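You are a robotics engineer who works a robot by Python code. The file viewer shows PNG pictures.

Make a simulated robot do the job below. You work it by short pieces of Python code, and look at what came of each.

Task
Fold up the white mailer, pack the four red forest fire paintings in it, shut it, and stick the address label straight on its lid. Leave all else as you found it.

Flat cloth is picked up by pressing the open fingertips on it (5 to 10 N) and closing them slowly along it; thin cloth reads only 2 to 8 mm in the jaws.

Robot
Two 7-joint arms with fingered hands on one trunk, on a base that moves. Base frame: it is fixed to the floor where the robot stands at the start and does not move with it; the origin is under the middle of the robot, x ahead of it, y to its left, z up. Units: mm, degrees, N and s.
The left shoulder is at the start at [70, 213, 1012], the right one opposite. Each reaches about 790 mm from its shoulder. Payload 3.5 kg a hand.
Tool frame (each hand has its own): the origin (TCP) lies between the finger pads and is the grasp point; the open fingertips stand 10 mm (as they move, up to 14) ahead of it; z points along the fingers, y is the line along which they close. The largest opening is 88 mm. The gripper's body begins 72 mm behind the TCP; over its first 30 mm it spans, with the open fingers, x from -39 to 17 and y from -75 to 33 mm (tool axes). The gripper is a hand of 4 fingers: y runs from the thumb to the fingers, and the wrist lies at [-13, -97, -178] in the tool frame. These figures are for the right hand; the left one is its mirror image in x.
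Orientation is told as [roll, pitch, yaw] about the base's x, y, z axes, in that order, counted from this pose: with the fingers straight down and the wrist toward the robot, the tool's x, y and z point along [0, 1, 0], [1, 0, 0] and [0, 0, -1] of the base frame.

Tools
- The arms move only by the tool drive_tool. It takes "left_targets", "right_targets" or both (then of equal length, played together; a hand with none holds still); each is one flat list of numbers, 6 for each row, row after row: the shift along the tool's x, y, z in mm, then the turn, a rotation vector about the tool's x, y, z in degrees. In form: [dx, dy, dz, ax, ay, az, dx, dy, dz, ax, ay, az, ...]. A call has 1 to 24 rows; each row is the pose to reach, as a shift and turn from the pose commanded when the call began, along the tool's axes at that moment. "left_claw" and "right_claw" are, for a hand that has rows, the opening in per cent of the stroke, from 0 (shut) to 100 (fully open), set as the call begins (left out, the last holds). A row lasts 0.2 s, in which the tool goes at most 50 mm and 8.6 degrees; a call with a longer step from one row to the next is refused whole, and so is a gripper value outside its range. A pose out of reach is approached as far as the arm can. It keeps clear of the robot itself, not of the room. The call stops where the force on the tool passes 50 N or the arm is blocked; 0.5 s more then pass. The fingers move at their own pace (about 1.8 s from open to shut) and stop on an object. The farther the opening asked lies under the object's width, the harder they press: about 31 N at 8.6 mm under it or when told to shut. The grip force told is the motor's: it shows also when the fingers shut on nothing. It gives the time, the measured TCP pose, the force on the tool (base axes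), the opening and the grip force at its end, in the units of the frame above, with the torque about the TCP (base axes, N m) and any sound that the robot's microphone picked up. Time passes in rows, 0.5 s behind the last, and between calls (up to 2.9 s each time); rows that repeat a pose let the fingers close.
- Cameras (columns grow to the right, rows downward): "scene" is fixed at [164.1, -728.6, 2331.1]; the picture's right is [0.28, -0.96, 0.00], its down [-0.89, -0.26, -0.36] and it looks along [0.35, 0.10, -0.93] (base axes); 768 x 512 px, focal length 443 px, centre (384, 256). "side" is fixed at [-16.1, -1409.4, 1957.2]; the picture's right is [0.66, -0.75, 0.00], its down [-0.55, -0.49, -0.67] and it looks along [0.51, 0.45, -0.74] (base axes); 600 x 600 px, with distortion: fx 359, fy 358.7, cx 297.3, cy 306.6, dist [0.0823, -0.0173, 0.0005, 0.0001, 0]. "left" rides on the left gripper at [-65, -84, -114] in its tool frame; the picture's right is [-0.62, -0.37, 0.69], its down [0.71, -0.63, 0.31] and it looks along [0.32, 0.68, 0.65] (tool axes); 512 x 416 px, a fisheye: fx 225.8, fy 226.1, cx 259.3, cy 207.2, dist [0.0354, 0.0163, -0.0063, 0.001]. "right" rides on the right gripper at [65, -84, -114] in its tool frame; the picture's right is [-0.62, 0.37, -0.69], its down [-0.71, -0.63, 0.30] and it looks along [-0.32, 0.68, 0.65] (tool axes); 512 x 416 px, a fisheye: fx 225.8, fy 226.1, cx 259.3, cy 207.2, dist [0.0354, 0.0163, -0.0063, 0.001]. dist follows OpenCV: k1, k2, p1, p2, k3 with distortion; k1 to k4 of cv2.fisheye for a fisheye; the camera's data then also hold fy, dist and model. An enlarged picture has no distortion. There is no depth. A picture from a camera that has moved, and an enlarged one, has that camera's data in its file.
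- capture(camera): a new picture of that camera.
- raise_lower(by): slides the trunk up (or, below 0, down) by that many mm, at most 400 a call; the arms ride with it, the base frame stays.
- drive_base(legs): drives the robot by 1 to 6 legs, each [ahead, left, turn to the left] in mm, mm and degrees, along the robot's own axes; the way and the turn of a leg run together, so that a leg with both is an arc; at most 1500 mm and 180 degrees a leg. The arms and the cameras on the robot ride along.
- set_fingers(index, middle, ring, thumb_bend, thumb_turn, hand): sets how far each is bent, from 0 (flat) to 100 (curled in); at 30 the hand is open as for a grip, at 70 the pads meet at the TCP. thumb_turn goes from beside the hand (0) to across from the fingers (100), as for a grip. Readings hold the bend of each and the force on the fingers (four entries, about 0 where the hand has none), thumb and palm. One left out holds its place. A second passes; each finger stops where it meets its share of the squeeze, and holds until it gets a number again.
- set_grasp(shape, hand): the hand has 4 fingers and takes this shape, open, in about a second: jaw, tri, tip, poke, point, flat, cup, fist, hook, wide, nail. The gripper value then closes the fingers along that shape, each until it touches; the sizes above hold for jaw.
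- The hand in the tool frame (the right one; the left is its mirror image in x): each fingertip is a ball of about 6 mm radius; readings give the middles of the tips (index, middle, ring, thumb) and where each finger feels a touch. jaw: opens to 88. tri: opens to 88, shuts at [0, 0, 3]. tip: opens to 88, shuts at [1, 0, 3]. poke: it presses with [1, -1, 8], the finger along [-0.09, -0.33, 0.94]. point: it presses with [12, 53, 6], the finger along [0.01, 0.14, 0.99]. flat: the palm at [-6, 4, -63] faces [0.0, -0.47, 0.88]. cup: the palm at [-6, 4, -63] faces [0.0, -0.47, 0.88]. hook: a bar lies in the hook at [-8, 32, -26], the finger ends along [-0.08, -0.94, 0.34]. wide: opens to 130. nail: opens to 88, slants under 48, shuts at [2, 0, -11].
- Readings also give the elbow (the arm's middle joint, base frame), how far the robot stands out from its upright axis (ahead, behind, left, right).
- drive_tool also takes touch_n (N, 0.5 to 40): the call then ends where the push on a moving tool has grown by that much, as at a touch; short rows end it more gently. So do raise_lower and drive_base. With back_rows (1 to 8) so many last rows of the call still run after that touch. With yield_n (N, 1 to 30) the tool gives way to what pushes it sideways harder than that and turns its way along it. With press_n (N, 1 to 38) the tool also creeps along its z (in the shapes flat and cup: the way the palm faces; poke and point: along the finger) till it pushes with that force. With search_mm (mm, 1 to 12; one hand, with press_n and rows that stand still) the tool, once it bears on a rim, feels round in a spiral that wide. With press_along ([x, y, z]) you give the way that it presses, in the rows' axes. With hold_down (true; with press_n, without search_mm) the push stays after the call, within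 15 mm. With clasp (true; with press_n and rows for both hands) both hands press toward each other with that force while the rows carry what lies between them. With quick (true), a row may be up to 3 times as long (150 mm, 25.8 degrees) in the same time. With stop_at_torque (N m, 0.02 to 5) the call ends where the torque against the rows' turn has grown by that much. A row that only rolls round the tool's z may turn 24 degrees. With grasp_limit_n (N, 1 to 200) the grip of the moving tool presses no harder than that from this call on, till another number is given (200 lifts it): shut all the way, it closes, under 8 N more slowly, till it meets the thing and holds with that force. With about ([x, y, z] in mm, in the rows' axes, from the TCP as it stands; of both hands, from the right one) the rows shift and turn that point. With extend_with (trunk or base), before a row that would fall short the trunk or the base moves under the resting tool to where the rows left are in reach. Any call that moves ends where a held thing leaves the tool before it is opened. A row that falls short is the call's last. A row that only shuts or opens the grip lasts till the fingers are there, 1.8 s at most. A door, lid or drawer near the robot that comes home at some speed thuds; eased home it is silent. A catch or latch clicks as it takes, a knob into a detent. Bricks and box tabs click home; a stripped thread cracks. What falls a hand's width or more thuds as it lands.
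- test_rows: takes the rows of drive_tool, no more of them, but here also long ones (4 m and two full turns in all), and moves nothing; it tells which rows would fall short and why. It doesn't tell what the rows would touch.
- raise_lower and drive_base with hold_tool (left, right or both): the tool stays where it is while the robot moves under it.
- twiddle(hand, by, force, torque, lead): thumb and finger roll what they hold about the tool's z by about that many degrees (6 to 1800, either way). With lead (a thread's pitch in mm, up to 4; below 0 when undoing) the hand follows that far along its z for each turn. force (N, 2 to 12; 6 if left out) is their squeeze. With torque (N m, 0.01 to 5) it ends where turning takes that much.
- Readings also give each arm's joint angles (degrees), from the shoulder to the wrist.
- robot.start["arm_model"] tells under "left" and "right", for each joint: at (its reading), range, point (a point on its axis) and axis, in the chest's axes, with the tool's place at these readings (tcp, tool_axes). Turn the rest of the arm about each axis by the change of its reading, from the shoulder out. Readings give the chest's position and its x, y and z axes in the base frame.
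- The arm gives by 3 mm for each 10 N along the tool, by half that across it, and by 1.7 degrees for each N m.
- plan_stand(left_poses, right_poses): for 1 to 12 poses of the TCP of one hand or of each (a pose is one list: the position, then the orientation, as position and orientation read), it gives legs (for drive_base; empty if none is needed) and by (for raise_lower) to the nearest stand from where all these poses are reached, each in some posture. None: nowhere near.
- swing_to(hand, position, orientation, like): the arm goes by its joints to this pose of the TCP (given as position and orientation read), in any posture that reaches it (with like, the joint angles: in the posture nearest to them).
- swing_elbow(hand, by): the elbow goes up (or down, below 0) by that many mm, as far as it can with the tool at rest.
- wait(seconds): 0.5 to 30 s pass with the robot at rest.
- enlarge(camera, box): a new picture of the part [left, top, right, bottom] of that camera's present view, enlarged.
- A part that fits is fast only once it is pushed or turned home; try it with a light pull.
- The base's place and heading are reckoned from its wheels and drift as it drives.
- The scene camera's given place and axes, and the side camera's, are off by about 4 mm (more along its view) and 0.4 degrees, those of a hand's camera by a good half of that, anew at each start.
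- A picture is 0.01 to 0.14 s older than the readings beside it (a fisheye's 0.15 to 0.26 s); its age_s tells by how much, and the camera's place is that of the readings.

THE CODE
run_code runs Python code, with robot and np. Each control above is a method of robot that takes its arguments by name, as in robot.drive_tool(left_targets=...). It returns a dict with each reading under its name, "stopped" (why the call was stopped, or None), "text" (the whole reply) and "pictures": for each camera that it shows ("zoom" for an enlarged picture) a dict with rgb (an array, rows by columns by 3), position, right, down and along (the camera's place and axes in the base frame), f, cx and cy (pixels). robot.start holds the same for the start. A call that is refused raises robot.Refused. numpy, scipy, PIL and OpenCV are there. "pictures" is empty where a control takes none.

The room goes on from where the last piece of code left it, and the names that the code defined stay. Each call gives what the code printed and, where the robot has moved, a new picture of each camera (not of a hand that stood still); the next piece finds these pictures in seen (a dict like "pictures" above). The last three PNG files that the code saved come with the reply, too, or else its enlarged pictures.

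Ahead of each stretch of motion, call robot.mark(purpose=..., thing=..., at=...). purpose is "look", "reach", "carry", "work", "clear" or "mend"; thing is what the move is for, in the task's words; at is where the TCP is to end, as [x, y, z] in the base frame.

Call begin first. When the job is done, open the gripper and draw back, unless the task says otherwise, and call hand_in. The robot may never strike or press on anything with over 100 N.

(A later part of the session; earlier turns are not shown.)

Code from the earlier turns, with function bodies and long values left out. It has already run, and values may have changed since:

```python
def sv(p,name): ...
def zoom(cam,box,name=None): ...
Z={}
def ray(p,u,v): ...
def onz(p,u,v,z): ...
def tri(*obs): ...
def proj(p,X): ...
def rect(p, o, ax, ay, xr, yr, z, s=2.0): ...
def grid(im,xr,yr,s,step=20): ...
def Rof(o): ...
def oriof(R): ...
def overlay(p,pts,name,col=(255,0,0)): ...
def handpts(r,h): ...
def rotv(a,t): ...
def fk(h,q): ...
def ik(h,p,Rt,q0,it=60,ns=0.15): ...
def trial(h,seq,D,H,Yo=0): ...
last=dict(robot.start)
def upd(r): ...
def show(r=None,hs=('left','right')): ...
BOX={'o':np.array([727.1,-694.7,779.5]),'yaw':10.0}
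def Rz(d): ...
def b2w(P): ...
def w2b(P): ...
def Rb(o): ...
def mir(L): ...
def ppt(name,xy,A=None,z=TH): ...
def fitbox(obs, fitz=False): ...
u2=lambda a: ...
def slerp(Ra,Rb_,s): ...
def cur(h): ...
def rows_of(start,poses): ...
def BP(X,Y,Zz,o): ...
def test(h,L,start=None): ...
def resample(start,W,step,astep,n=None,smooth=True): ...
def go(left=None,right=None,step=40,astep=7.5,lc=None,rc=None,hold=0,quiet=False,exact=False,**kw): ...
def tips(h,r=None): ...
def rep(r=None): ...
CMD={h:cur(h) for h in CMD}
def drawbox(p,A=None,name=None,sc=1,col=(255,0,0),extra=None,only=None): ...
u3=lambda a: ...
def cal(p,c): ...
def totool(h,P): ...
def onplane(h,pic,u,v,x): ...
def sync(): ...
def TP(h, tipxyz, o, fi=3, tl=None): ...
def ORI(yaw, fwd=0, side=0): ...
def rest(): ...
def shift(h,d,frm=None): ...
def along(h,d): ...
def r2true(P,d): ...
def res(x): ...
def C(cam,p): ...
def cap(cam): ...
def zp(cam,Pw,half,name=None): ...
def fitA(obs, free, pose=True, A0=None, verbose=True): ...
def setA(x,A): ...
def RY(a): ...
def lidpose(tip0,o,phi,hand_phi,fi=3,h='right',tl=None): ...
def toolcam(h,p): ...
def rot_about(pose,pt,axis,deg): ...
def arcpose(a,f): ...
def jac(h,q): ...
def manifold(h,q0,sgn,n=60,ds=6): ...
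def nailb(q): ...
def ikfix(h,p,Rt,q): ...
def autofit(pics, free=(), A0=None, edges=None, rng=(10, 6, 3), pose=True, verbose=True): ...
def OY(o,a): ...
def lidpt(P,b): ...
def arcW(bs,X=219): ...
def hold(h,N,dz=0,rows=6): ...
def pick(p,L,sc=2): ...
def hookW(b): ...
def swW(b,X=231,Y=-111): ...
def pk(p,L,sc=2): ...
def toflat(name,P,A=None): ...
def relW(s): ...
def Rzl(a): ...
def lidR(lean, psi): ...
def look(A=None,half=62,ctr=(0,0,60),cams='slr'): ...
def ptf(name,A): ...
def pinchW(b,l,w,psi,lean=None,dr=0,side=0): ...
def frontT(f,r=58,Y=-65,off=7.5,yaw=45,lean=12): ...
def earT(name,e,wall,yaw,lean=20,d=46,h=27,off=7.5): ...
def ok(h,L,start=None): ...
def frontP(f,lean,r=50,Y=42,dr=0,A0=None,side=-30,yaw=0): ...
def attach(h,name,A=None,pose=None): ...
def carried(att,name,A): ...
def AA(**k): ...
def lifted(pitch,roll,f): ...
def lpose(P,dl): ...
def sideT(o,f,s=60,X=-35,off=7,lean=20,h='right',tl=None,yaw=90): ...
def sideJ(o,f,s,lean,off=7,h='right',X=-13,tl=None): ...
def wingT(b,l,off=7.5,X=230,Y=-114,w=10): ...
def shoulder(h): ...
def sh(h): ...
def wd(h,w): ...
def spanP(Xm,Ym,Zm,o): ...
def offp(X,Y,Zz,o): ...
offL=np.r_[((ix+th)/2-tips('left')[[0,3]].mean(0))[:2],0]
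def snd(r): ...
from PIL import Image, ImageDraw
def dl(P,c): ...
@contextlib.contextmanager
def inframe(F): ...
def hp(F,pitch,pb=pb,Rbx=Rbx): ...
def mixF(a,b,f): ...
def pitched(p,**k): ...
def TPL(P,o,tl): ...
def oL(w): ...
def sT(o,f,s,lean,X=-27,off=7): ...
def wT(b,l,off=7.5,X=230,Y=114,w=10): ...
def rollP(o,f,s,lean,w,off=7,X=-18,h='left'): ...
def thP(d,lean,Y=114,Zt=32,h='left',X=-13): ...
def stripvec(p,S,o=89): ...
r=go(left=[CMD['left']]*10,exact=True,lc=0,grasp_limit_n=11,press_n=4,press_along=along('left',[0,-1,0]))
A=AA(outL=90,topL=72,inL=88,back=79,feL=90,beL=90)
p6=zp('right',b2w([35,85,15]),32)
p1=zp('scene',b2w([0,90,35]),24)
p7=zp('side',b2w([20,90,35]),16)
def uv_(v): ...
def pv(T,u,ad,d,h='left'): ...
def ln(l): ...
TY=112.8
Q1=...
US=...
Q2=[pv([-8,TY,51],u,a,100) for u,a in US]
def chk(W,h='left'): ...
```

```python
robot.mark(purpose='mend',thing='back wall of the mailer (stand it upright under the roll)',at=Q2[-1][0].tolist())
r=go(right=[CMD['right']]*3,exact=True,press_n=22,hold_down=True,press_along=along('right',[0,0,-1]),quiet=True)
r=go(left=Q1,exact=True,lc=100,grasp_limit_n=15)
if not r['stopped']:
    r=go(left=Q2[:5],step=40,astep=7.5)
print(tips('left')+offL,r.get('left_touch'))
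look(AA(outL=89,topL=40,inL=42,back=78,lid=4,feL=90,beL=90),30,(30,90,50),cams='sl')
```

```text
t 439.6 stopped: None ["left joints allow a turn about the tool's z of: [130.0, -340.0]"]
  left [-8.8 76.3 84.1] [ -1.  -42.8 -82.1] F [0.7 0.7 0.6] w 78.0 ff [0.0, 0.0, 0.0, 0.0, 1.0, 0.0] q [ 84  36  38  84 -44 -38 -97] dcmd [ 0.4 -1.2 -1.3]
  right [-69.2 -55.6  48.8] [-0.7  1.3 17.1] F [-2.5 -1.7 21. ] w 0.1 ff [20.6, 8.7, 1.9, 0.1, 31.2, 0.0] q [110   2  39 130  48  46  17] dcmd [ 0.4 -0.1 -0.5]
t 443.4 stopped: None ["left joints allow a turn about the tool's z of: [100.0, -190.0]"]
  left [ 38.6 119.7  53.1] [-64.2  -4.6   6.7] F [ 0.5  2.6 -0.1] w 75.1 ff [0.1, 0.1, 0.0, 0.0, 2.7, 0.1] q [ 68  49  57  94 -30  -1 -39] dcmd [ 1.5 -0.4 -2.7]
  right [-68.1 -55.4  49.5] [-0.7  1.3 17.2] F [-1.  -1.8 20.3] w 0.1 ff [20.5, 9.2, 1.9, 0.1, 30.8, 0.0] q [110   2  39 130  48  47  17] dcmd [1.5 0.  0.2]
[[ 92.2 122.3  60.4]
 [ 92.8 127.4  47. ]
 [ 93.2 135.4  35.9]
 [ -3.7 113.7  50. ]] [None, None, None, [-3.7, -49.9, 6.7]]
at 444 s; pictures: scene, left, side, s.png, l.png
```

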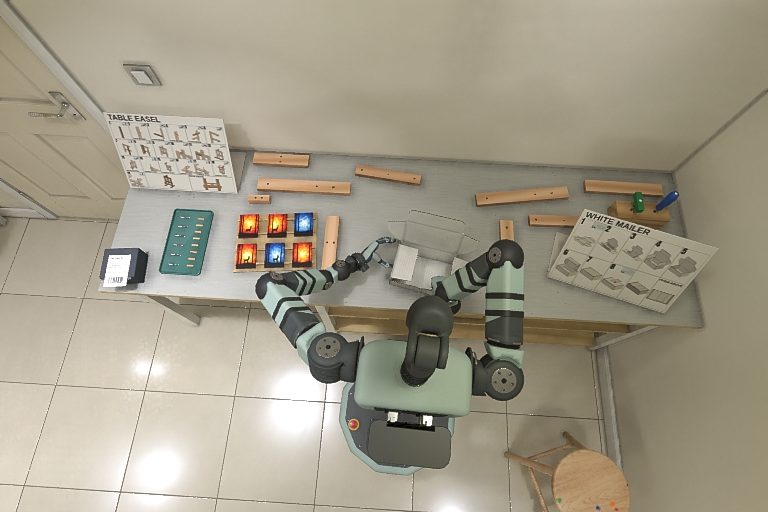

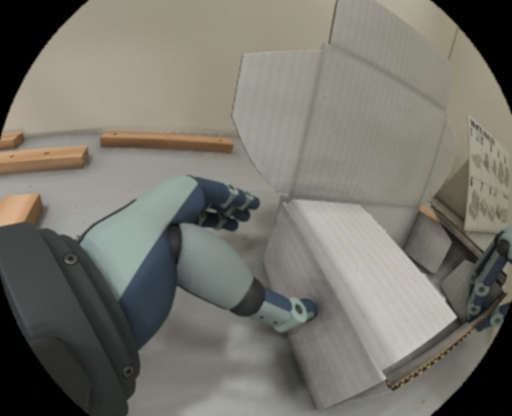

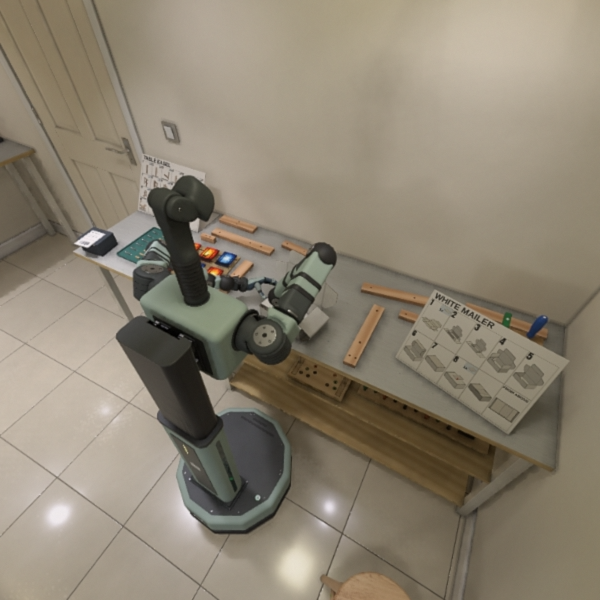

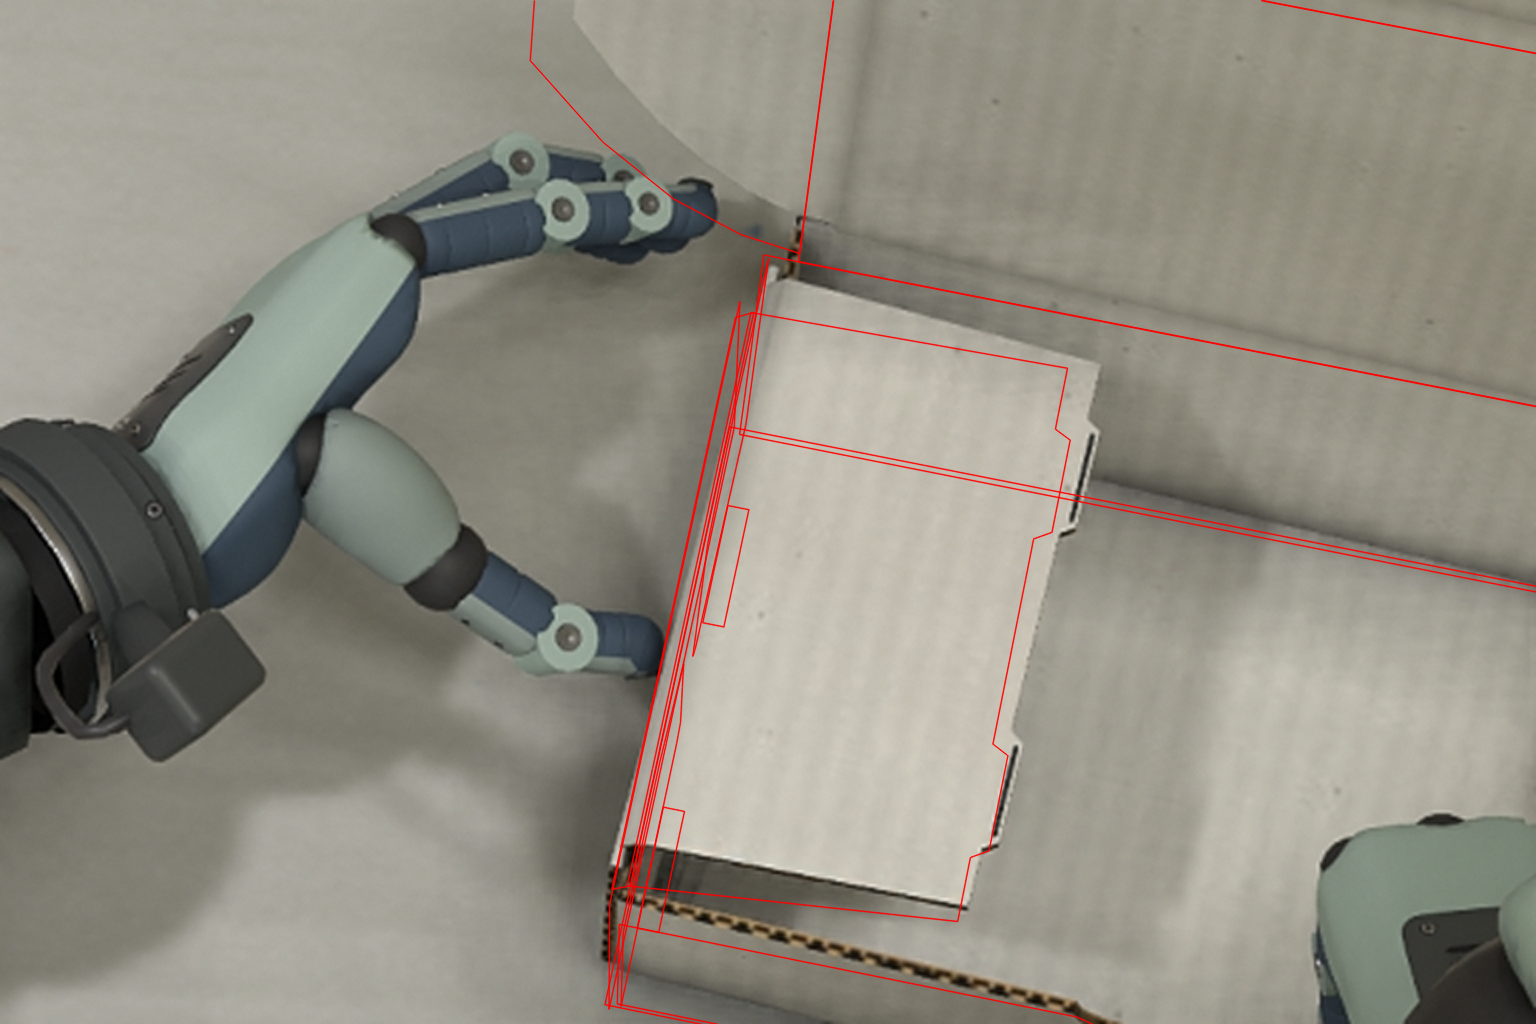

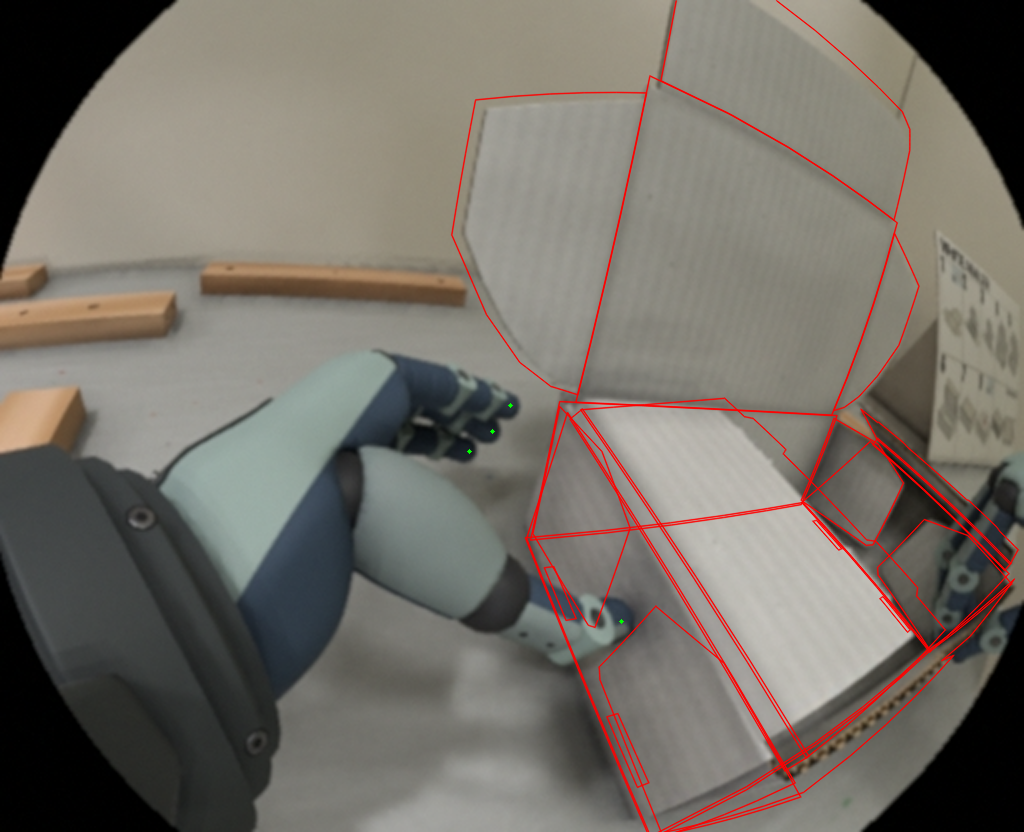

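```python
Z['s2']=zp('scene',b2w([20,30,60]),55);Image.fromarray(Z['s2']['rgb']).resize((1536,1024),Image.BICUBIC).save('a.png')
print(last['left_fingertips'],last['left_bend'])
```

```text
[[-4.5, 49.8, 1.7], [9.8, 49.9, 3.1], [23.3, 50.4, 0.9], [-1.0, -46.9, 0.5]] [31.0, 30.0, 30.0, 38.0, 97.0]
at 446 s; pictures: a.png
```

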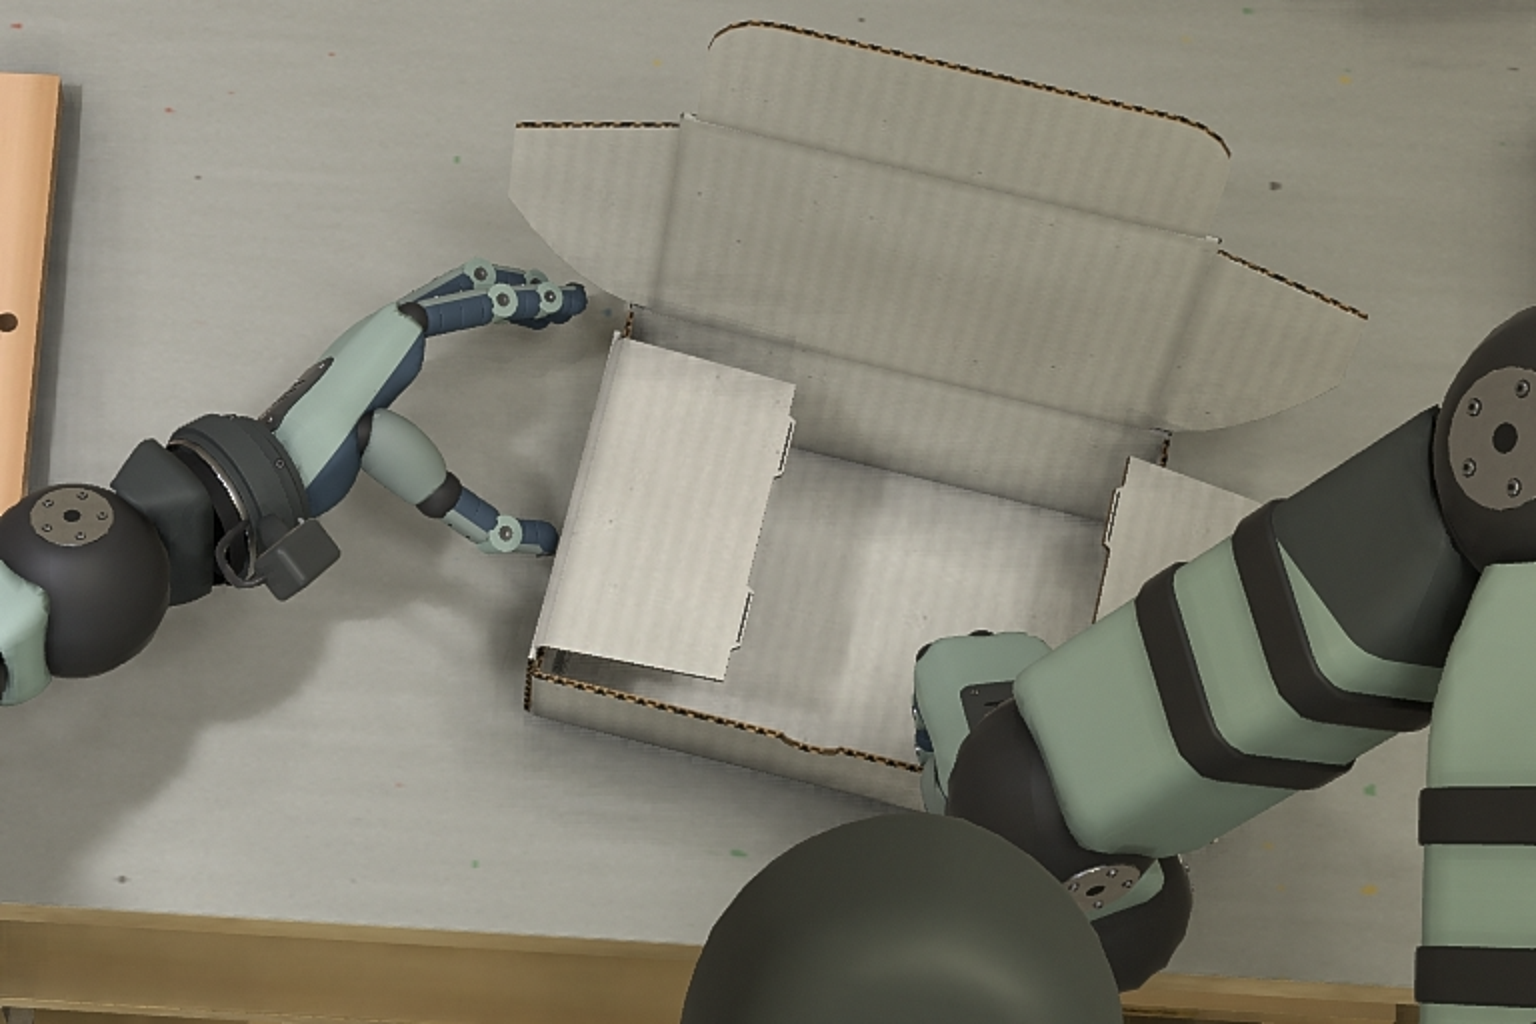

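```python
obs=pk(Z['s2'],[(533,673,'front',(-135.5,105)),(631,305,'back',(135.5,105)),(516,126,'wingL',(238,157.2)),(1367,318,'wingR',(238,-157.2)),(1221,240,'lid',(265.7,-97.6)),(683,115,'lid',(265.7,97.6)),(1169,432,'back',(135.5,-105)),(813,751,'front',(-125.2,0)),(527,711,'outL',(-67.5,107.5)),(795,384,'inL',(61.1,251.4)),(724,680,'inL',(-61.1,251.4)),(617,333,'outL',(67.5,177.9)),(531,657,'outL',(-67.5,177.9))])
x,A=fitA(obs,['front','back','lid','outL','inL'],A0=AA(outL=89,topL=40,inL=42,back=78,lid=4,feL=90,beL=90))
setA(x,A);rest();rep();print(tips('left')+offL,toflat('front',tips('right')))
print(w2b(onz(Z['s2'],573/2,298/2,799.8+60)),w2b(onz(Z['s2'],545/2,538/2,799.8+50)))
```

```text
pose [ 715.4 -746.4    1.3] angles {'front': 83.6, 'back': 77.2, 'lid': 3.3, 'outL': 89.1, 'inL': 48.7} 
res [ 0.8  0.9  0.6  0.2 -0.1 -1.5 -0.2  0.8 -0.9 -0.1 -0.5  0.1 -0.2  0.  -1.3 -1.1  1.9  1.3 -0.2 -0.2 -0.8  0.1  0.4 -0.3  0.7 -0.2]
t 443.4 stopped: None ["left joints allow a turn about the tool's z of: [100.0, -190.0]"]
  left [ 29.1 125.3  53.8] [-64.1  -4.7   9.1] F [ 0.4  2.6 -0.1] w 75.1 ff [0.1, 0.1, 0.0, 0.0, 2.7, 0.1] q [ 68  49  57  94 -30  -1 -39] dcmd [0. 0. 0.]
  right [-69.9 -55.   48.7] [-0.7  1.5 19.6] F [-0.9 -1.9 20.3] w 0.1 ff [20.5, 9.2, 1.9, 0.1, 30.8, 0.0] q [110   2  39 130  48  47  17] dcmd [0. 0. 0.]
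[[ 82.5 129.9  61.2]
 [ 82.9 135.   47.7]
 [ 83.1 143.   36.6]
 [-12.9 117.3  50.7]] [[-112.8  -49.4    5.3]
 [-113.6  -65.1    4.9]
 [-116.6  -77.3    6.2]
 [-114.   -53.8   -3.8]]
[ 81.8 128.4  60. ] [-13.3 115.7  50. ]
at 448 s; pictures: none, as the robot has not moved
```

```python
TY=116.3
Q3=[pv([-11,TY+0.5,50.5],(0.995,0.06,0.07),(0.12,-0.89,-0.43),100),pv([-8.5,TY+0.3,50.5],(0.995,-0.04,0.06),(0.02,-0.9,-0.42),100),pv([-8.5,TY,51],(0.982,-0.18,0.06),(-0.12,-0.9,-0.41),100)]
Q4=[pv([x_,TY,51],(0.982,-0.18,0.06),(-0.12,-0.9,-0.41),100) for x_ in (-13,-17,-20.5,-23.5)]
chk(Q3[-1:]+Q4[-1:]);assert ok('left',Q3+Q4)
r=go(right=[shift('right',[d,0,0]) for d in (1,2,3,3)],exact=True,press_n=23,hold_down=True,press_along=along('right',[0,0,-1]),quiet=True)
r=go(left=Q3+Q4,exact=True)
print(tips('left')+offL,r.get('left_touch'),last['left_fingertips'])
look(AA(front=88,back=88),30,(30,90,50),cams='sl')
```

```text
ix [89.0, 96.0, 61.0] rg [93.0, 109.0, 37.0] uln [19.0, 213.0, 54.0] wr [-28.0, 292.0, 111.0] cam [-34.0, 201.0, 156.0] 495
ix [74.0, 96.0, 61.0] rg [78.0, 109.0, 37.0] uln [4.0, 213.0, 54.0] wr [-43.0, 292.0, 111.0] cam [-49.0, 201.0, 156.0] 483
t 453.5 stopped: None ["left joints allow a turn about the tool's z of: [50.0, -150.0]"]
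  left [ 21.2 106.6  55.2] [-65.8  -3.5 -10.2] F [3.7 0.2 0.7] w 75.8 ff [3.4, 0.0, 0.0, 0.0, 0.8, 0.0] q [ 71  43  55  81 -26 -25 -34] dcmd [-0.5 -2.1  0.5]
  right [-66.1 -56.3  48.6] [-0.6  1.5 19.5] F [-3.1 -2.7 22.4] w 0.1 ff [19.8, 8.6, 1.9, 0.0, 31.7, 0.0] q [110   3  38 130  47  46  16] dcmd [ 2.6 -0.3 -0.1]
[[ 74.2  95.3  63.3]
 [ 75.1  99.1  48.1]
 [ 77.7 106.3  36.7]
 [-19.8 115.   52.8]] [[-8.0, 41.7, -12.9], None, None, [-4.2, -48.5, 7.5]] [[-5.7, 50.6, 0.4], [9.8, 49.9, 3.1], [23.3, 50.4, 0.9], [-0.3, -45.9, -0.2]]
at 454 s; pictures: scene, left, side, s.png, l.png
```

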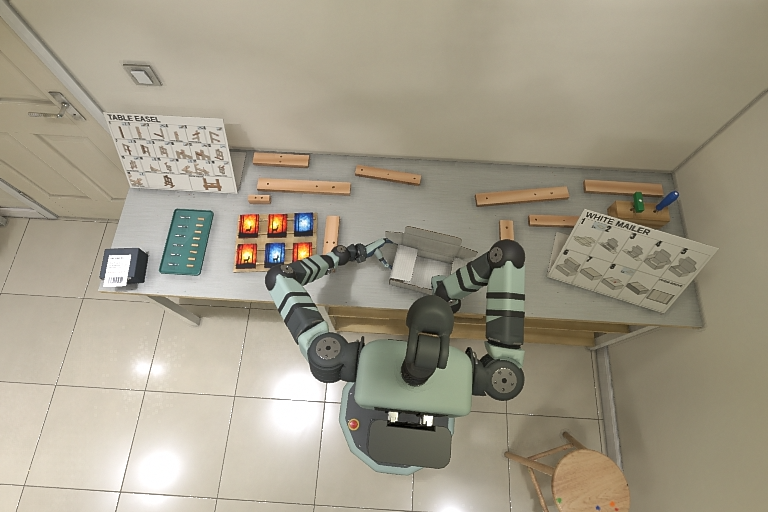

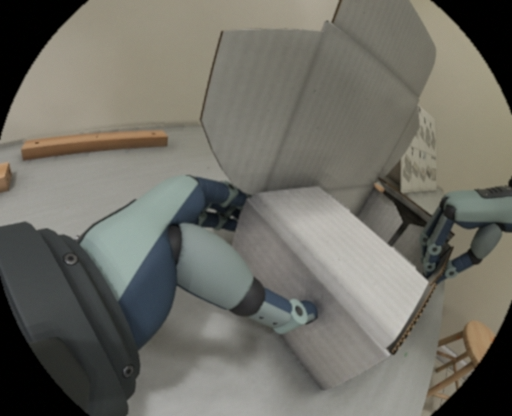

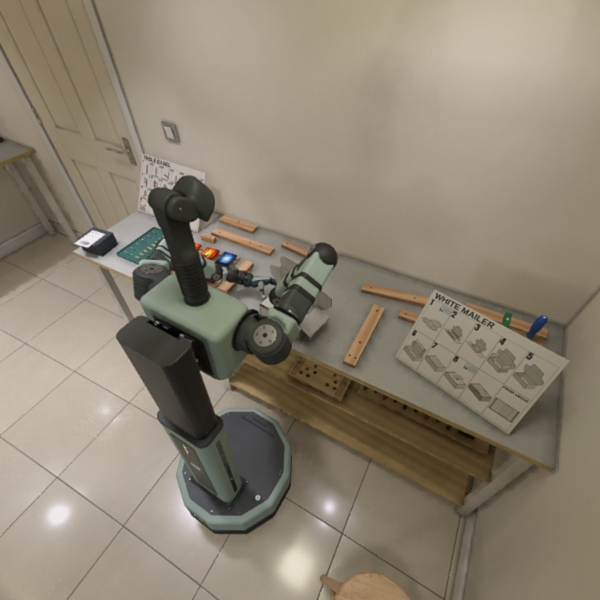

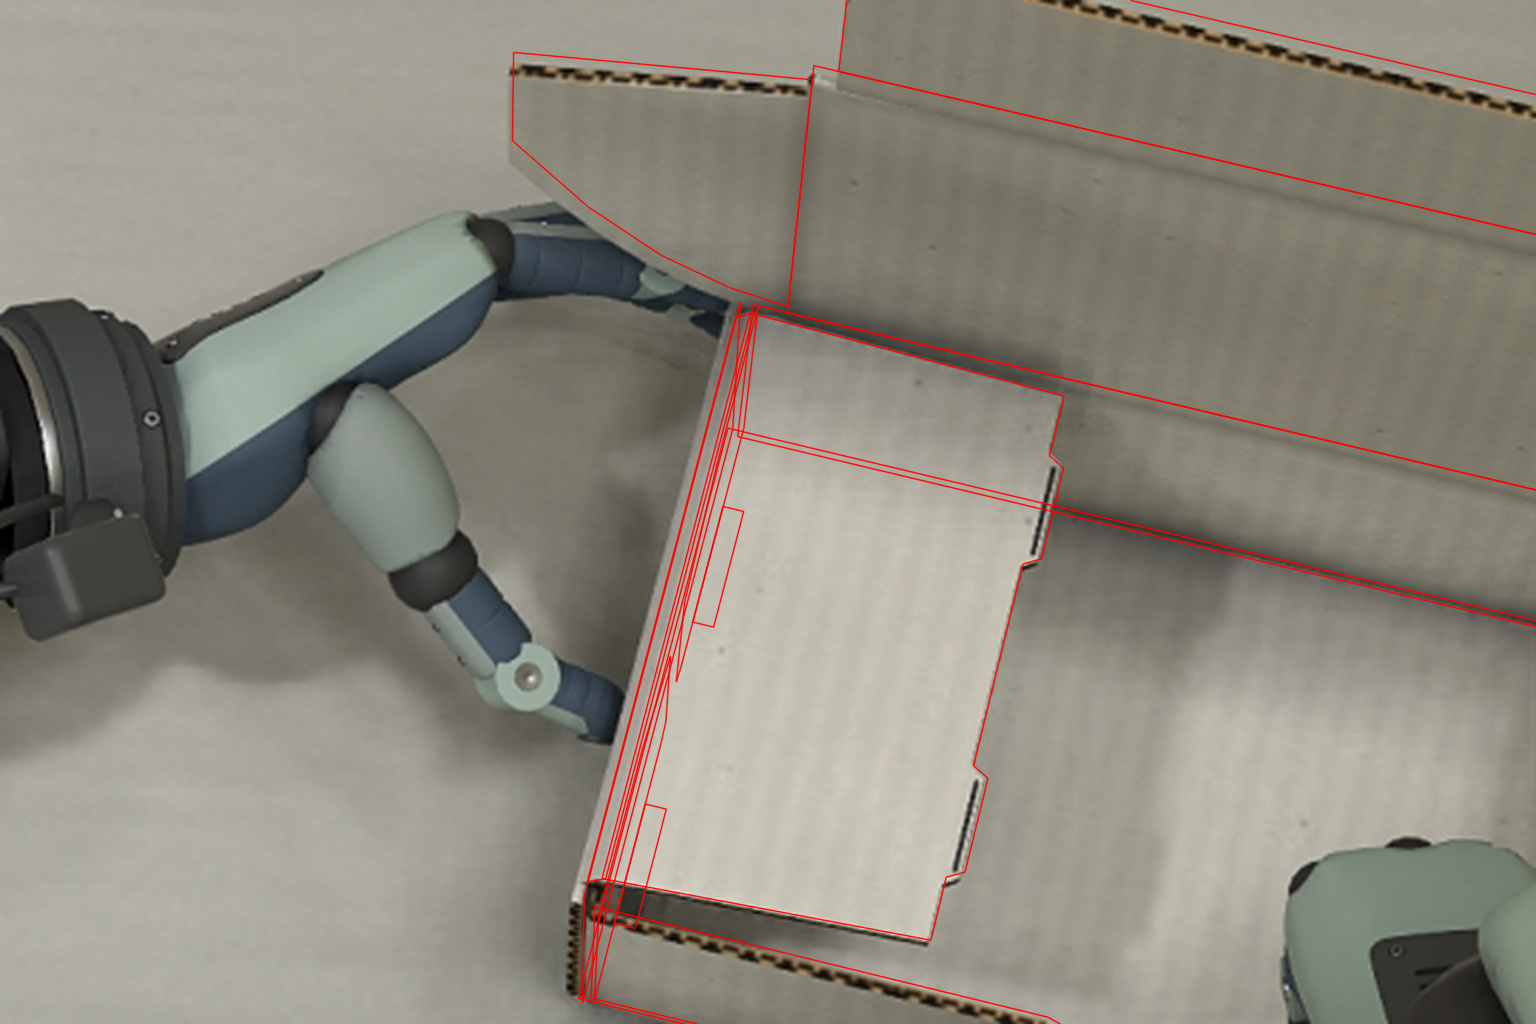

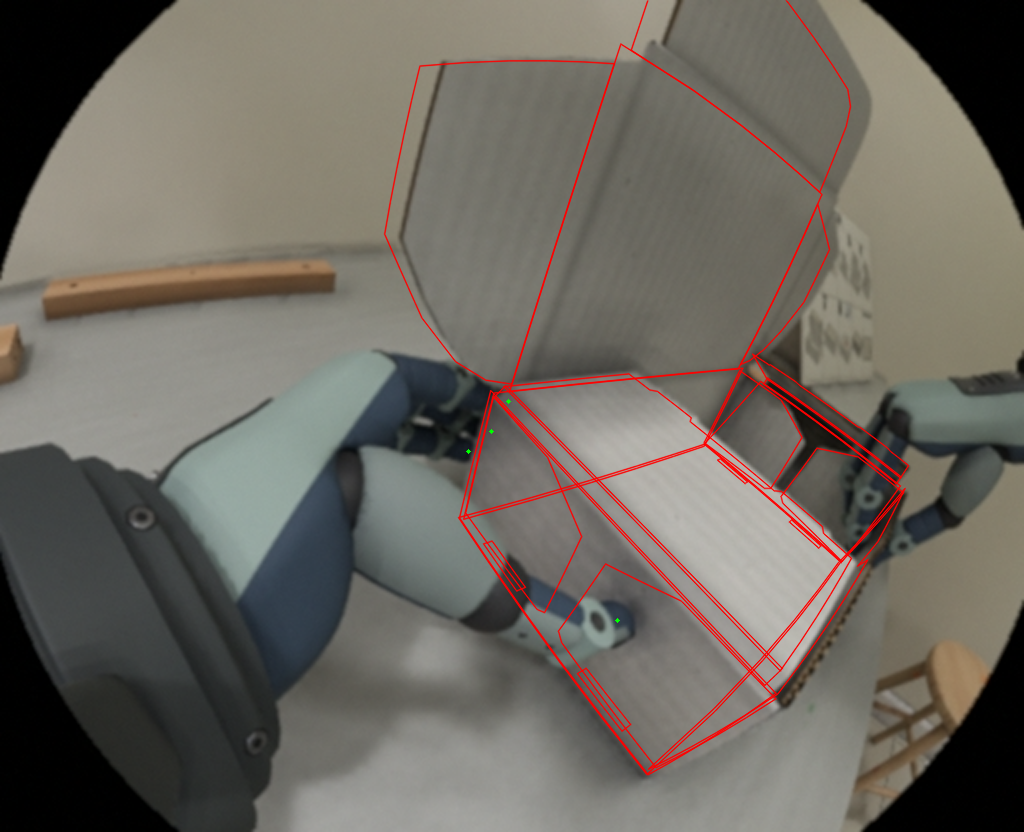

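```python
robot.mark(purpose='work',thing='left side wall of the mailer (press it on the ears)',at=CMD['left'][0].tolist())
r=go(left=[CMD['left']]*6,exact=True,press_n=9,press_along=along('left',[0,-1,0]))
print(tips('left')+offL,r.get('left_touch'),last['left_fingertips'],last['left_bend'])
look(AA(front=87,back=88,outL=90),30,(30,90,50),cams='s')
```

```text
t 456.0 stopped: None ["left joints allow a turn about the tool's z of: [50.0, -150.0]"]
  left [ 22.1 104.   55.7] [-65.7  -3.5 -10.2] F [4.7 8.  2.1] w 76.7 ff [6.0, 0.1, 0.1, 0.0, 5.4, 0.1] q [ 72  42  55  81 -26 -25 -34] dcmd [0. 0. 0.]
  right [-66.2 -56.3  48.5] [-0.7  1.6 19.7] F [-3.  -3.9 21.6] w 0.1 ff [19.5, 8.7, 2.3, 0.0, 32.4, 0.1] q [110   3  38 130  47  46  15] dcmd [ 2.5 -0.3 -0.2]
[[ 67.4  91.2  60.9]
 [ 76.1  96.6  48.6]
 [ 78.6 103.8  37.2]
 [-22.3 112.4  52.6]] [[-6.0, 37.1, -13.5], None, None, [-1.4, -52.5, 6.0]] [[-4.7, 43.1, 4.1], [9.8, 49.9, 3.1], [23.3, 50.4, 0.9], [-0.2, -49.3, 0.6]] [36.0, 30.0, 30.0, 38.0, 98.0]
at 457 s; pictures: scene, side, s.png
```

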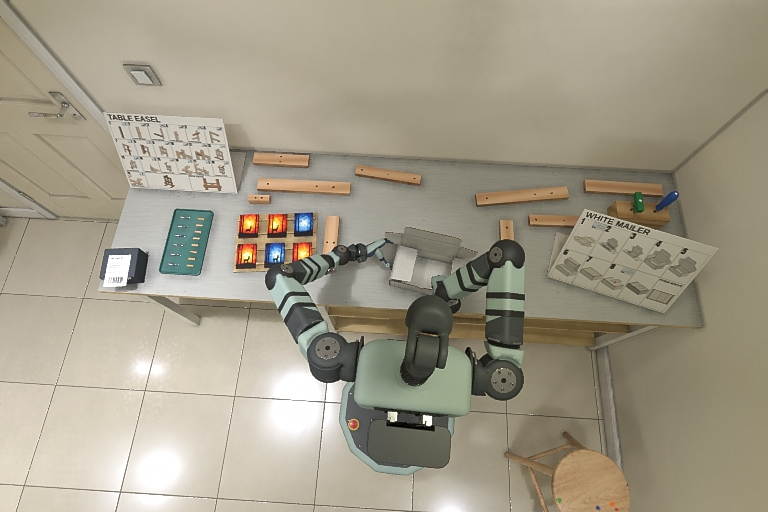

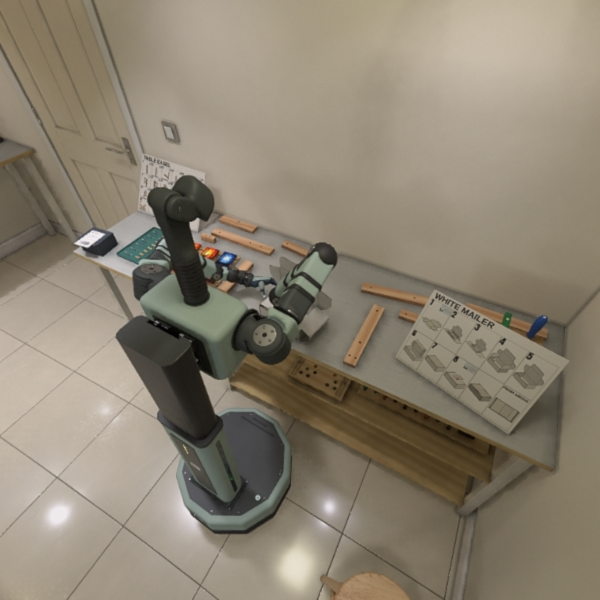

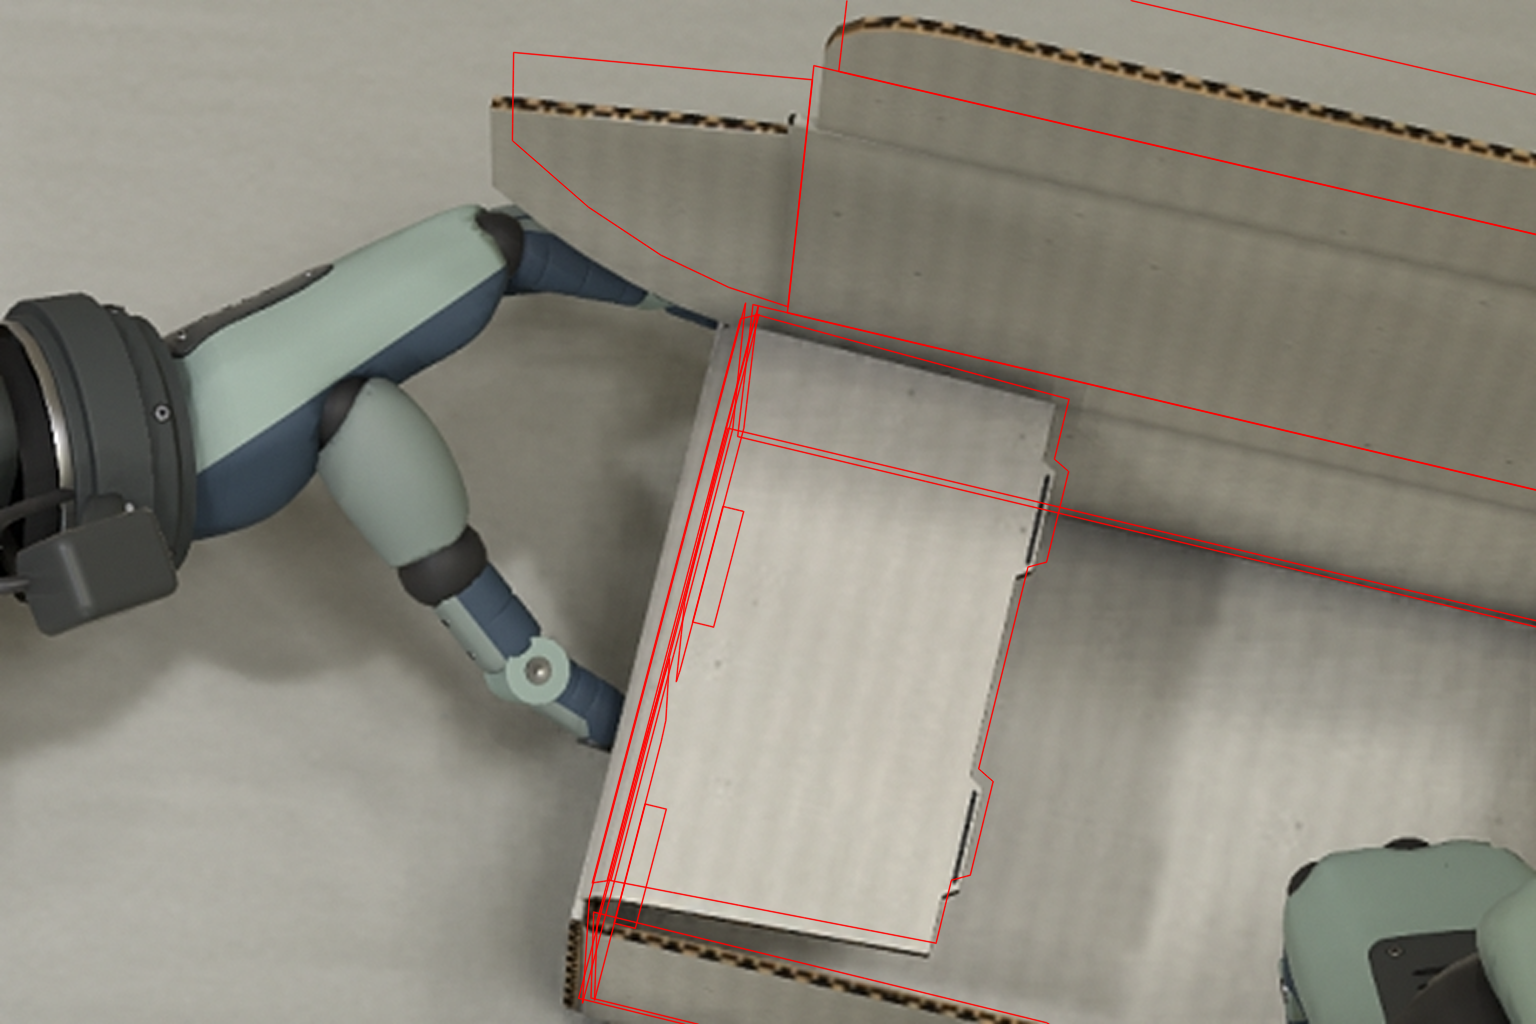

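```python
T=tips('left')[3]
W=[rot_about(CMD['left'],T,[0,0,1],a) for a in (2,5,9,13,16.5,17,17)]
assert ok('left',W)
r=go(left=W,exact=True,press_n=9.5,press_along=along('left',[0,-1,0]))
print(tips('left')+offL,r.get('left_touch'),last['left_fingertips'],last['left_bend'])
look(AA(front=87,back=88,outL=90),40,(20,60,50),cams='s')
```

```text
t 460.8 stopped: None ["left joints allow a turn about the tool's z of: [70.0, -180.0]"]
  left [ 22.4 117.1  57. ] [-65.7  -3.4   5.8] F [ 1.4 14.9  1.8] w 76.8 ff [0.1, 0.0, 0.1, 0.1, 13.7, 0.0] q [ 69  48  56  93 -30  -4 -37] dcmd [0. 0. 0.]
  right [-67.3 -58.2  48.7] [-0.9  1.7 19.5] F [ 0.  -8.8 22. ] w 0.1 ff [21.3, 8.3, 1.7, 0.0, 31.7, 0.0] q [110   3  38 130  47  46  15] dcmd [ 1.5 -2.1  0. ]
[[ 72.5 117.4  63.6]
 [ 76.6 123.7  49.8]
 [ 77.  131.4  38.4]
 [-18.3 112.7  53. ]] [None, None, None, [-2.3, -50.7, 7.0]] [[-5.4, 46.0, 2.7], [9.8, 49.9, 3.1], [23.3, 50.4, 0.9], [1.2, -45.3, 0.7]] [32.0, 30.0, 30.0, 38.0, 98.0]
at 462 s; pictures: scene, left, side, s.png
```

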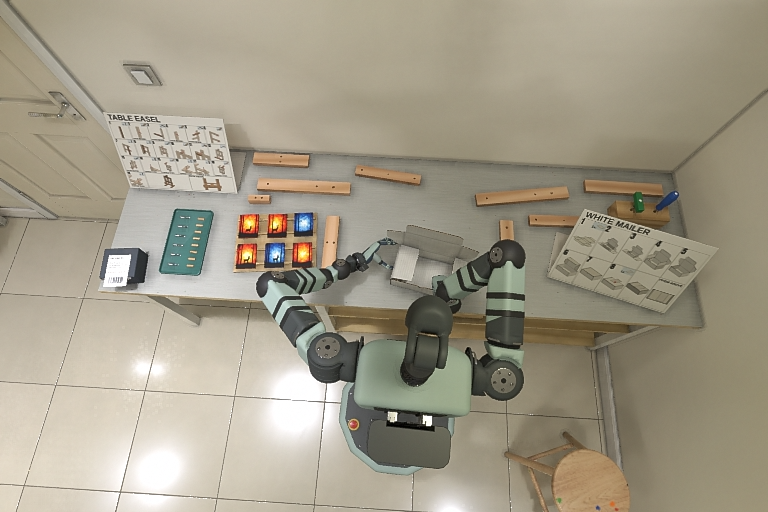

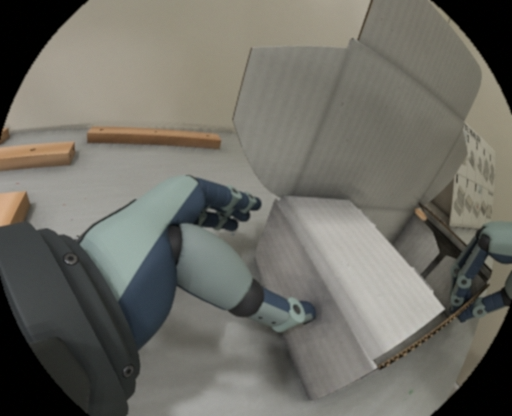

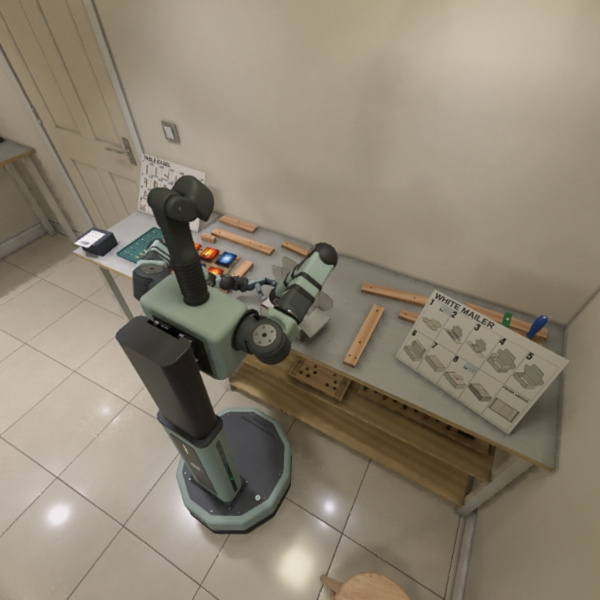

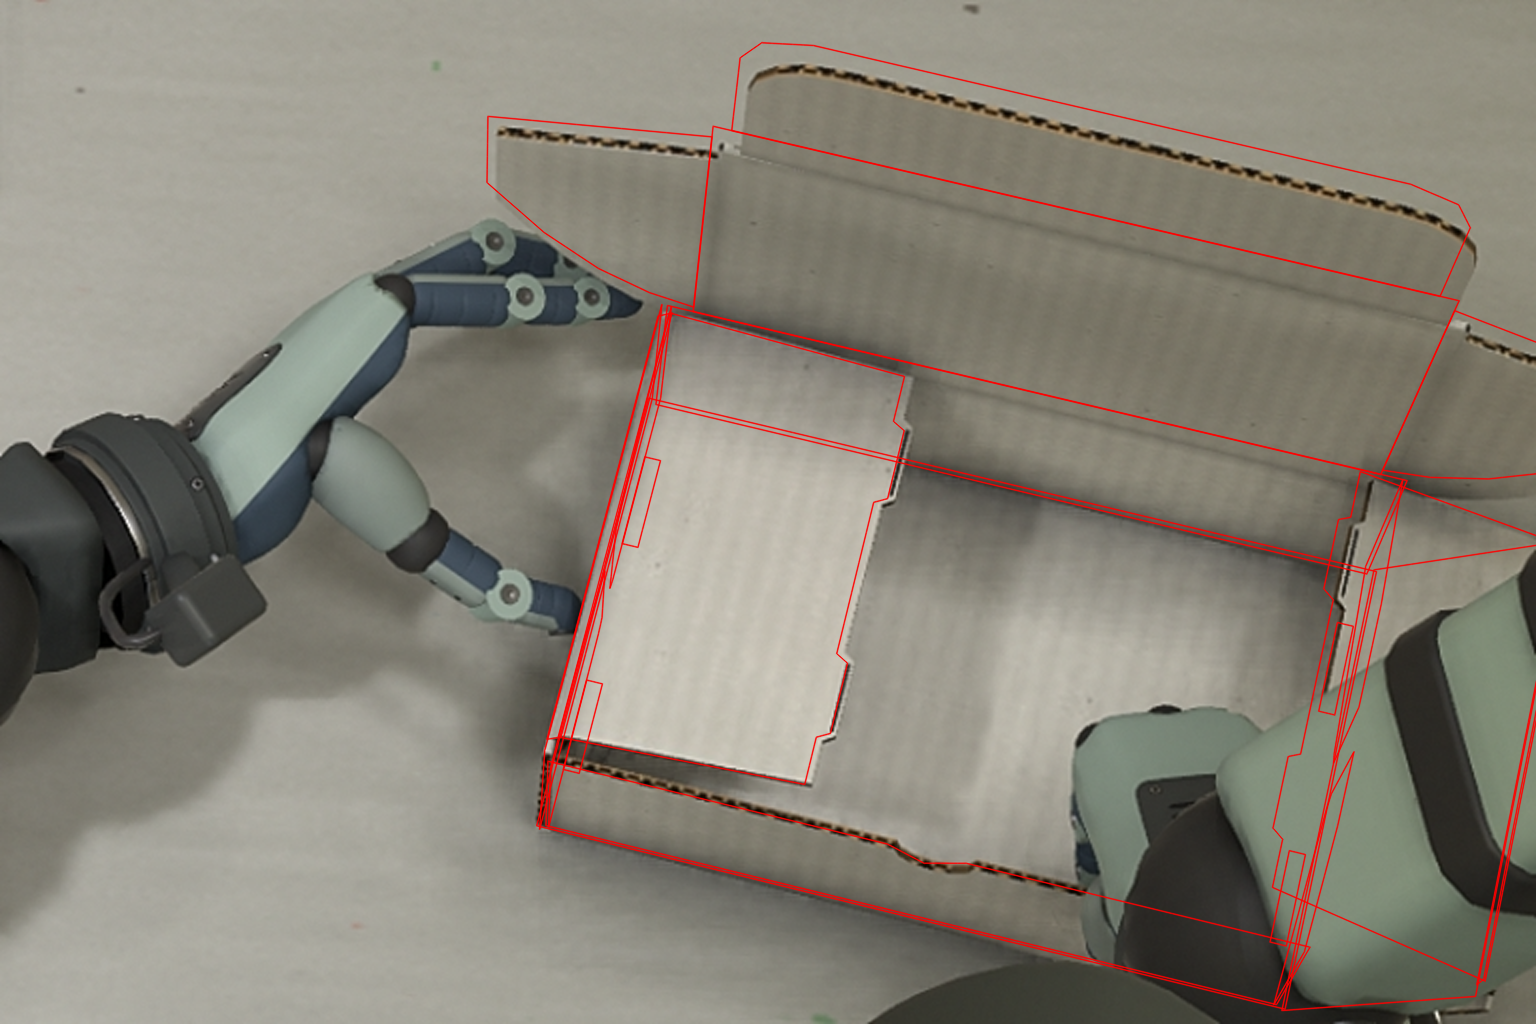

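```python
T=tips('left')[3]+offL;T0=np.array([T[0],T[1]+0.5,52.5])
R=Rz(-BOX['yaw'])@CMD['left'][1];u0,a0=R[:,1],R[:,2];print(u0,a0)
Q5=[pv(T0,u0,a0,80),pv(T0,(0.975,0.12,0.19),(0.2,-0.87,-0.45),68),pv(T0,(0.94,0.13,0.31),(0.25,-0.85,-0.47),66)]
Q6=[pv(T0,u,a,66) for u,a in [((0.8,0.13,0.58),(0.38,-0.78,-0.5)),((0.6,-0.02,0.8),(0.45,-0.68,-0.56)),((0.33,-0.42,0.85),(0.28,-0.7,-0.64)),((0.08,-0.72,0.69),(0.06,-0.67,-0.74))]]+[pv(T0,*ln(33),66)]
W=Q5+resample(Q5[-1],Q6,30,8)
for w in W[::2]+W[-1:]: print(w2b(w[0]+w[1]@[-5,33,2])+offL,w2b(w[0]+w[1]@[23,34,0])+offL,w2b(w[0]+w[1]@[13,-97,-178]))
print(len(W));assert ok('left',W)
robot.mark(purpose='work',thing='left side wall of the mailer (roll it home)',at=W[-1][0].tolist())
r=go(left=W,exact=True,lc=61,press_n=10,press_along=along('left',[0,-1,0]),grasp_limit_n=20)
print(tips('left')+offL,r.get('left_touch'),last['left_fingertips'],last['left_bend'])
look(AA(front=87,back=89,outL=90),40,(20,60,50),cams='sr')
```

```text
[1.  0.1 0.1] [ 0.1 -0.9 -0.4]
[ 54.1 118.3  61.3] [ 55.2 131.9  36.7] [-99.8 275.2 111.2]
[ 42.8 119.1  77.1] [ 48.9 135.4  55. ] [-128.5  263.3  104.9]
[ 34.5 118.7  91.7] [ 44.6 137.5  73.4] [-147.2  252.9   90.4]
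[ 23.9 112.1 102.9] [ 37.9 132.8  90.1] [-153.6  249.7   79.3]
[ 13.8 101.  108.2] [ 32.1 121.  100.7] [-140.   262.7   76.5]
[  3.7  88.2 108.9] [ 26.5 104.3 105.7] [-108.   281.5   84.6]
[ -6.1  76.8 105.6] [ 19.8  87.7 105.6] [-71.9 290.6 105.1]
[-15.8  67.   99.4] [ 11.8  71.8 101. ] [-33.9 286.5 132.4]
[-23.3  57.8  88.3] [ 4.7 58.  90.5] [ -9.5 264.5 168.4]
[-23.3  57.8  88.3] [ 4.7 58.  90.5] [ -9.5 264.5 168.4]
17
t 467.6 stopped: None ["left joints allow a turn about the tool's z of: [120.0, -340.0]"]
  left [-24.7  80.5  68.9] [  0.1 -32.8 -89.2] F [1.4 4.3 1. ] w 53.5 ff [0.2, 0.0, 0.0, 0.1, 4.0, 0.0] q [ 92  27  26  81 -45 -40 -95] dcmd [0. 0. 0.]
  right [-66.9 -58.3  48.4] [-0.7  1.5 19.6] F [-1.1 -6.1 21.7] w 0.1 ff [22.0, 8.4, 1.2, 0.0, 31.5, 0.0] q [110   3  38 130  47  46  15] dcmd [ 1.8 -2.2 -0.3]
[[-25.1  51.4  84.1]
 [-11.   51.6  84.1]
 [  2.6  52.3  86.6]
 [-22.4 110.   48.4]] [None, None, None, [-1.3, -31.4, 5.6]] [[-4.9, 32.9, 3.1], [9.2, 32.9, 3.2], [22.8, 33.8, 0.8], [-1.4, -35.7, 1.4]] [45.0, 45.0, 45.0, 47.0, 98.0]
at 468 s; pictures: scene, left, side, s.png, r.png
```

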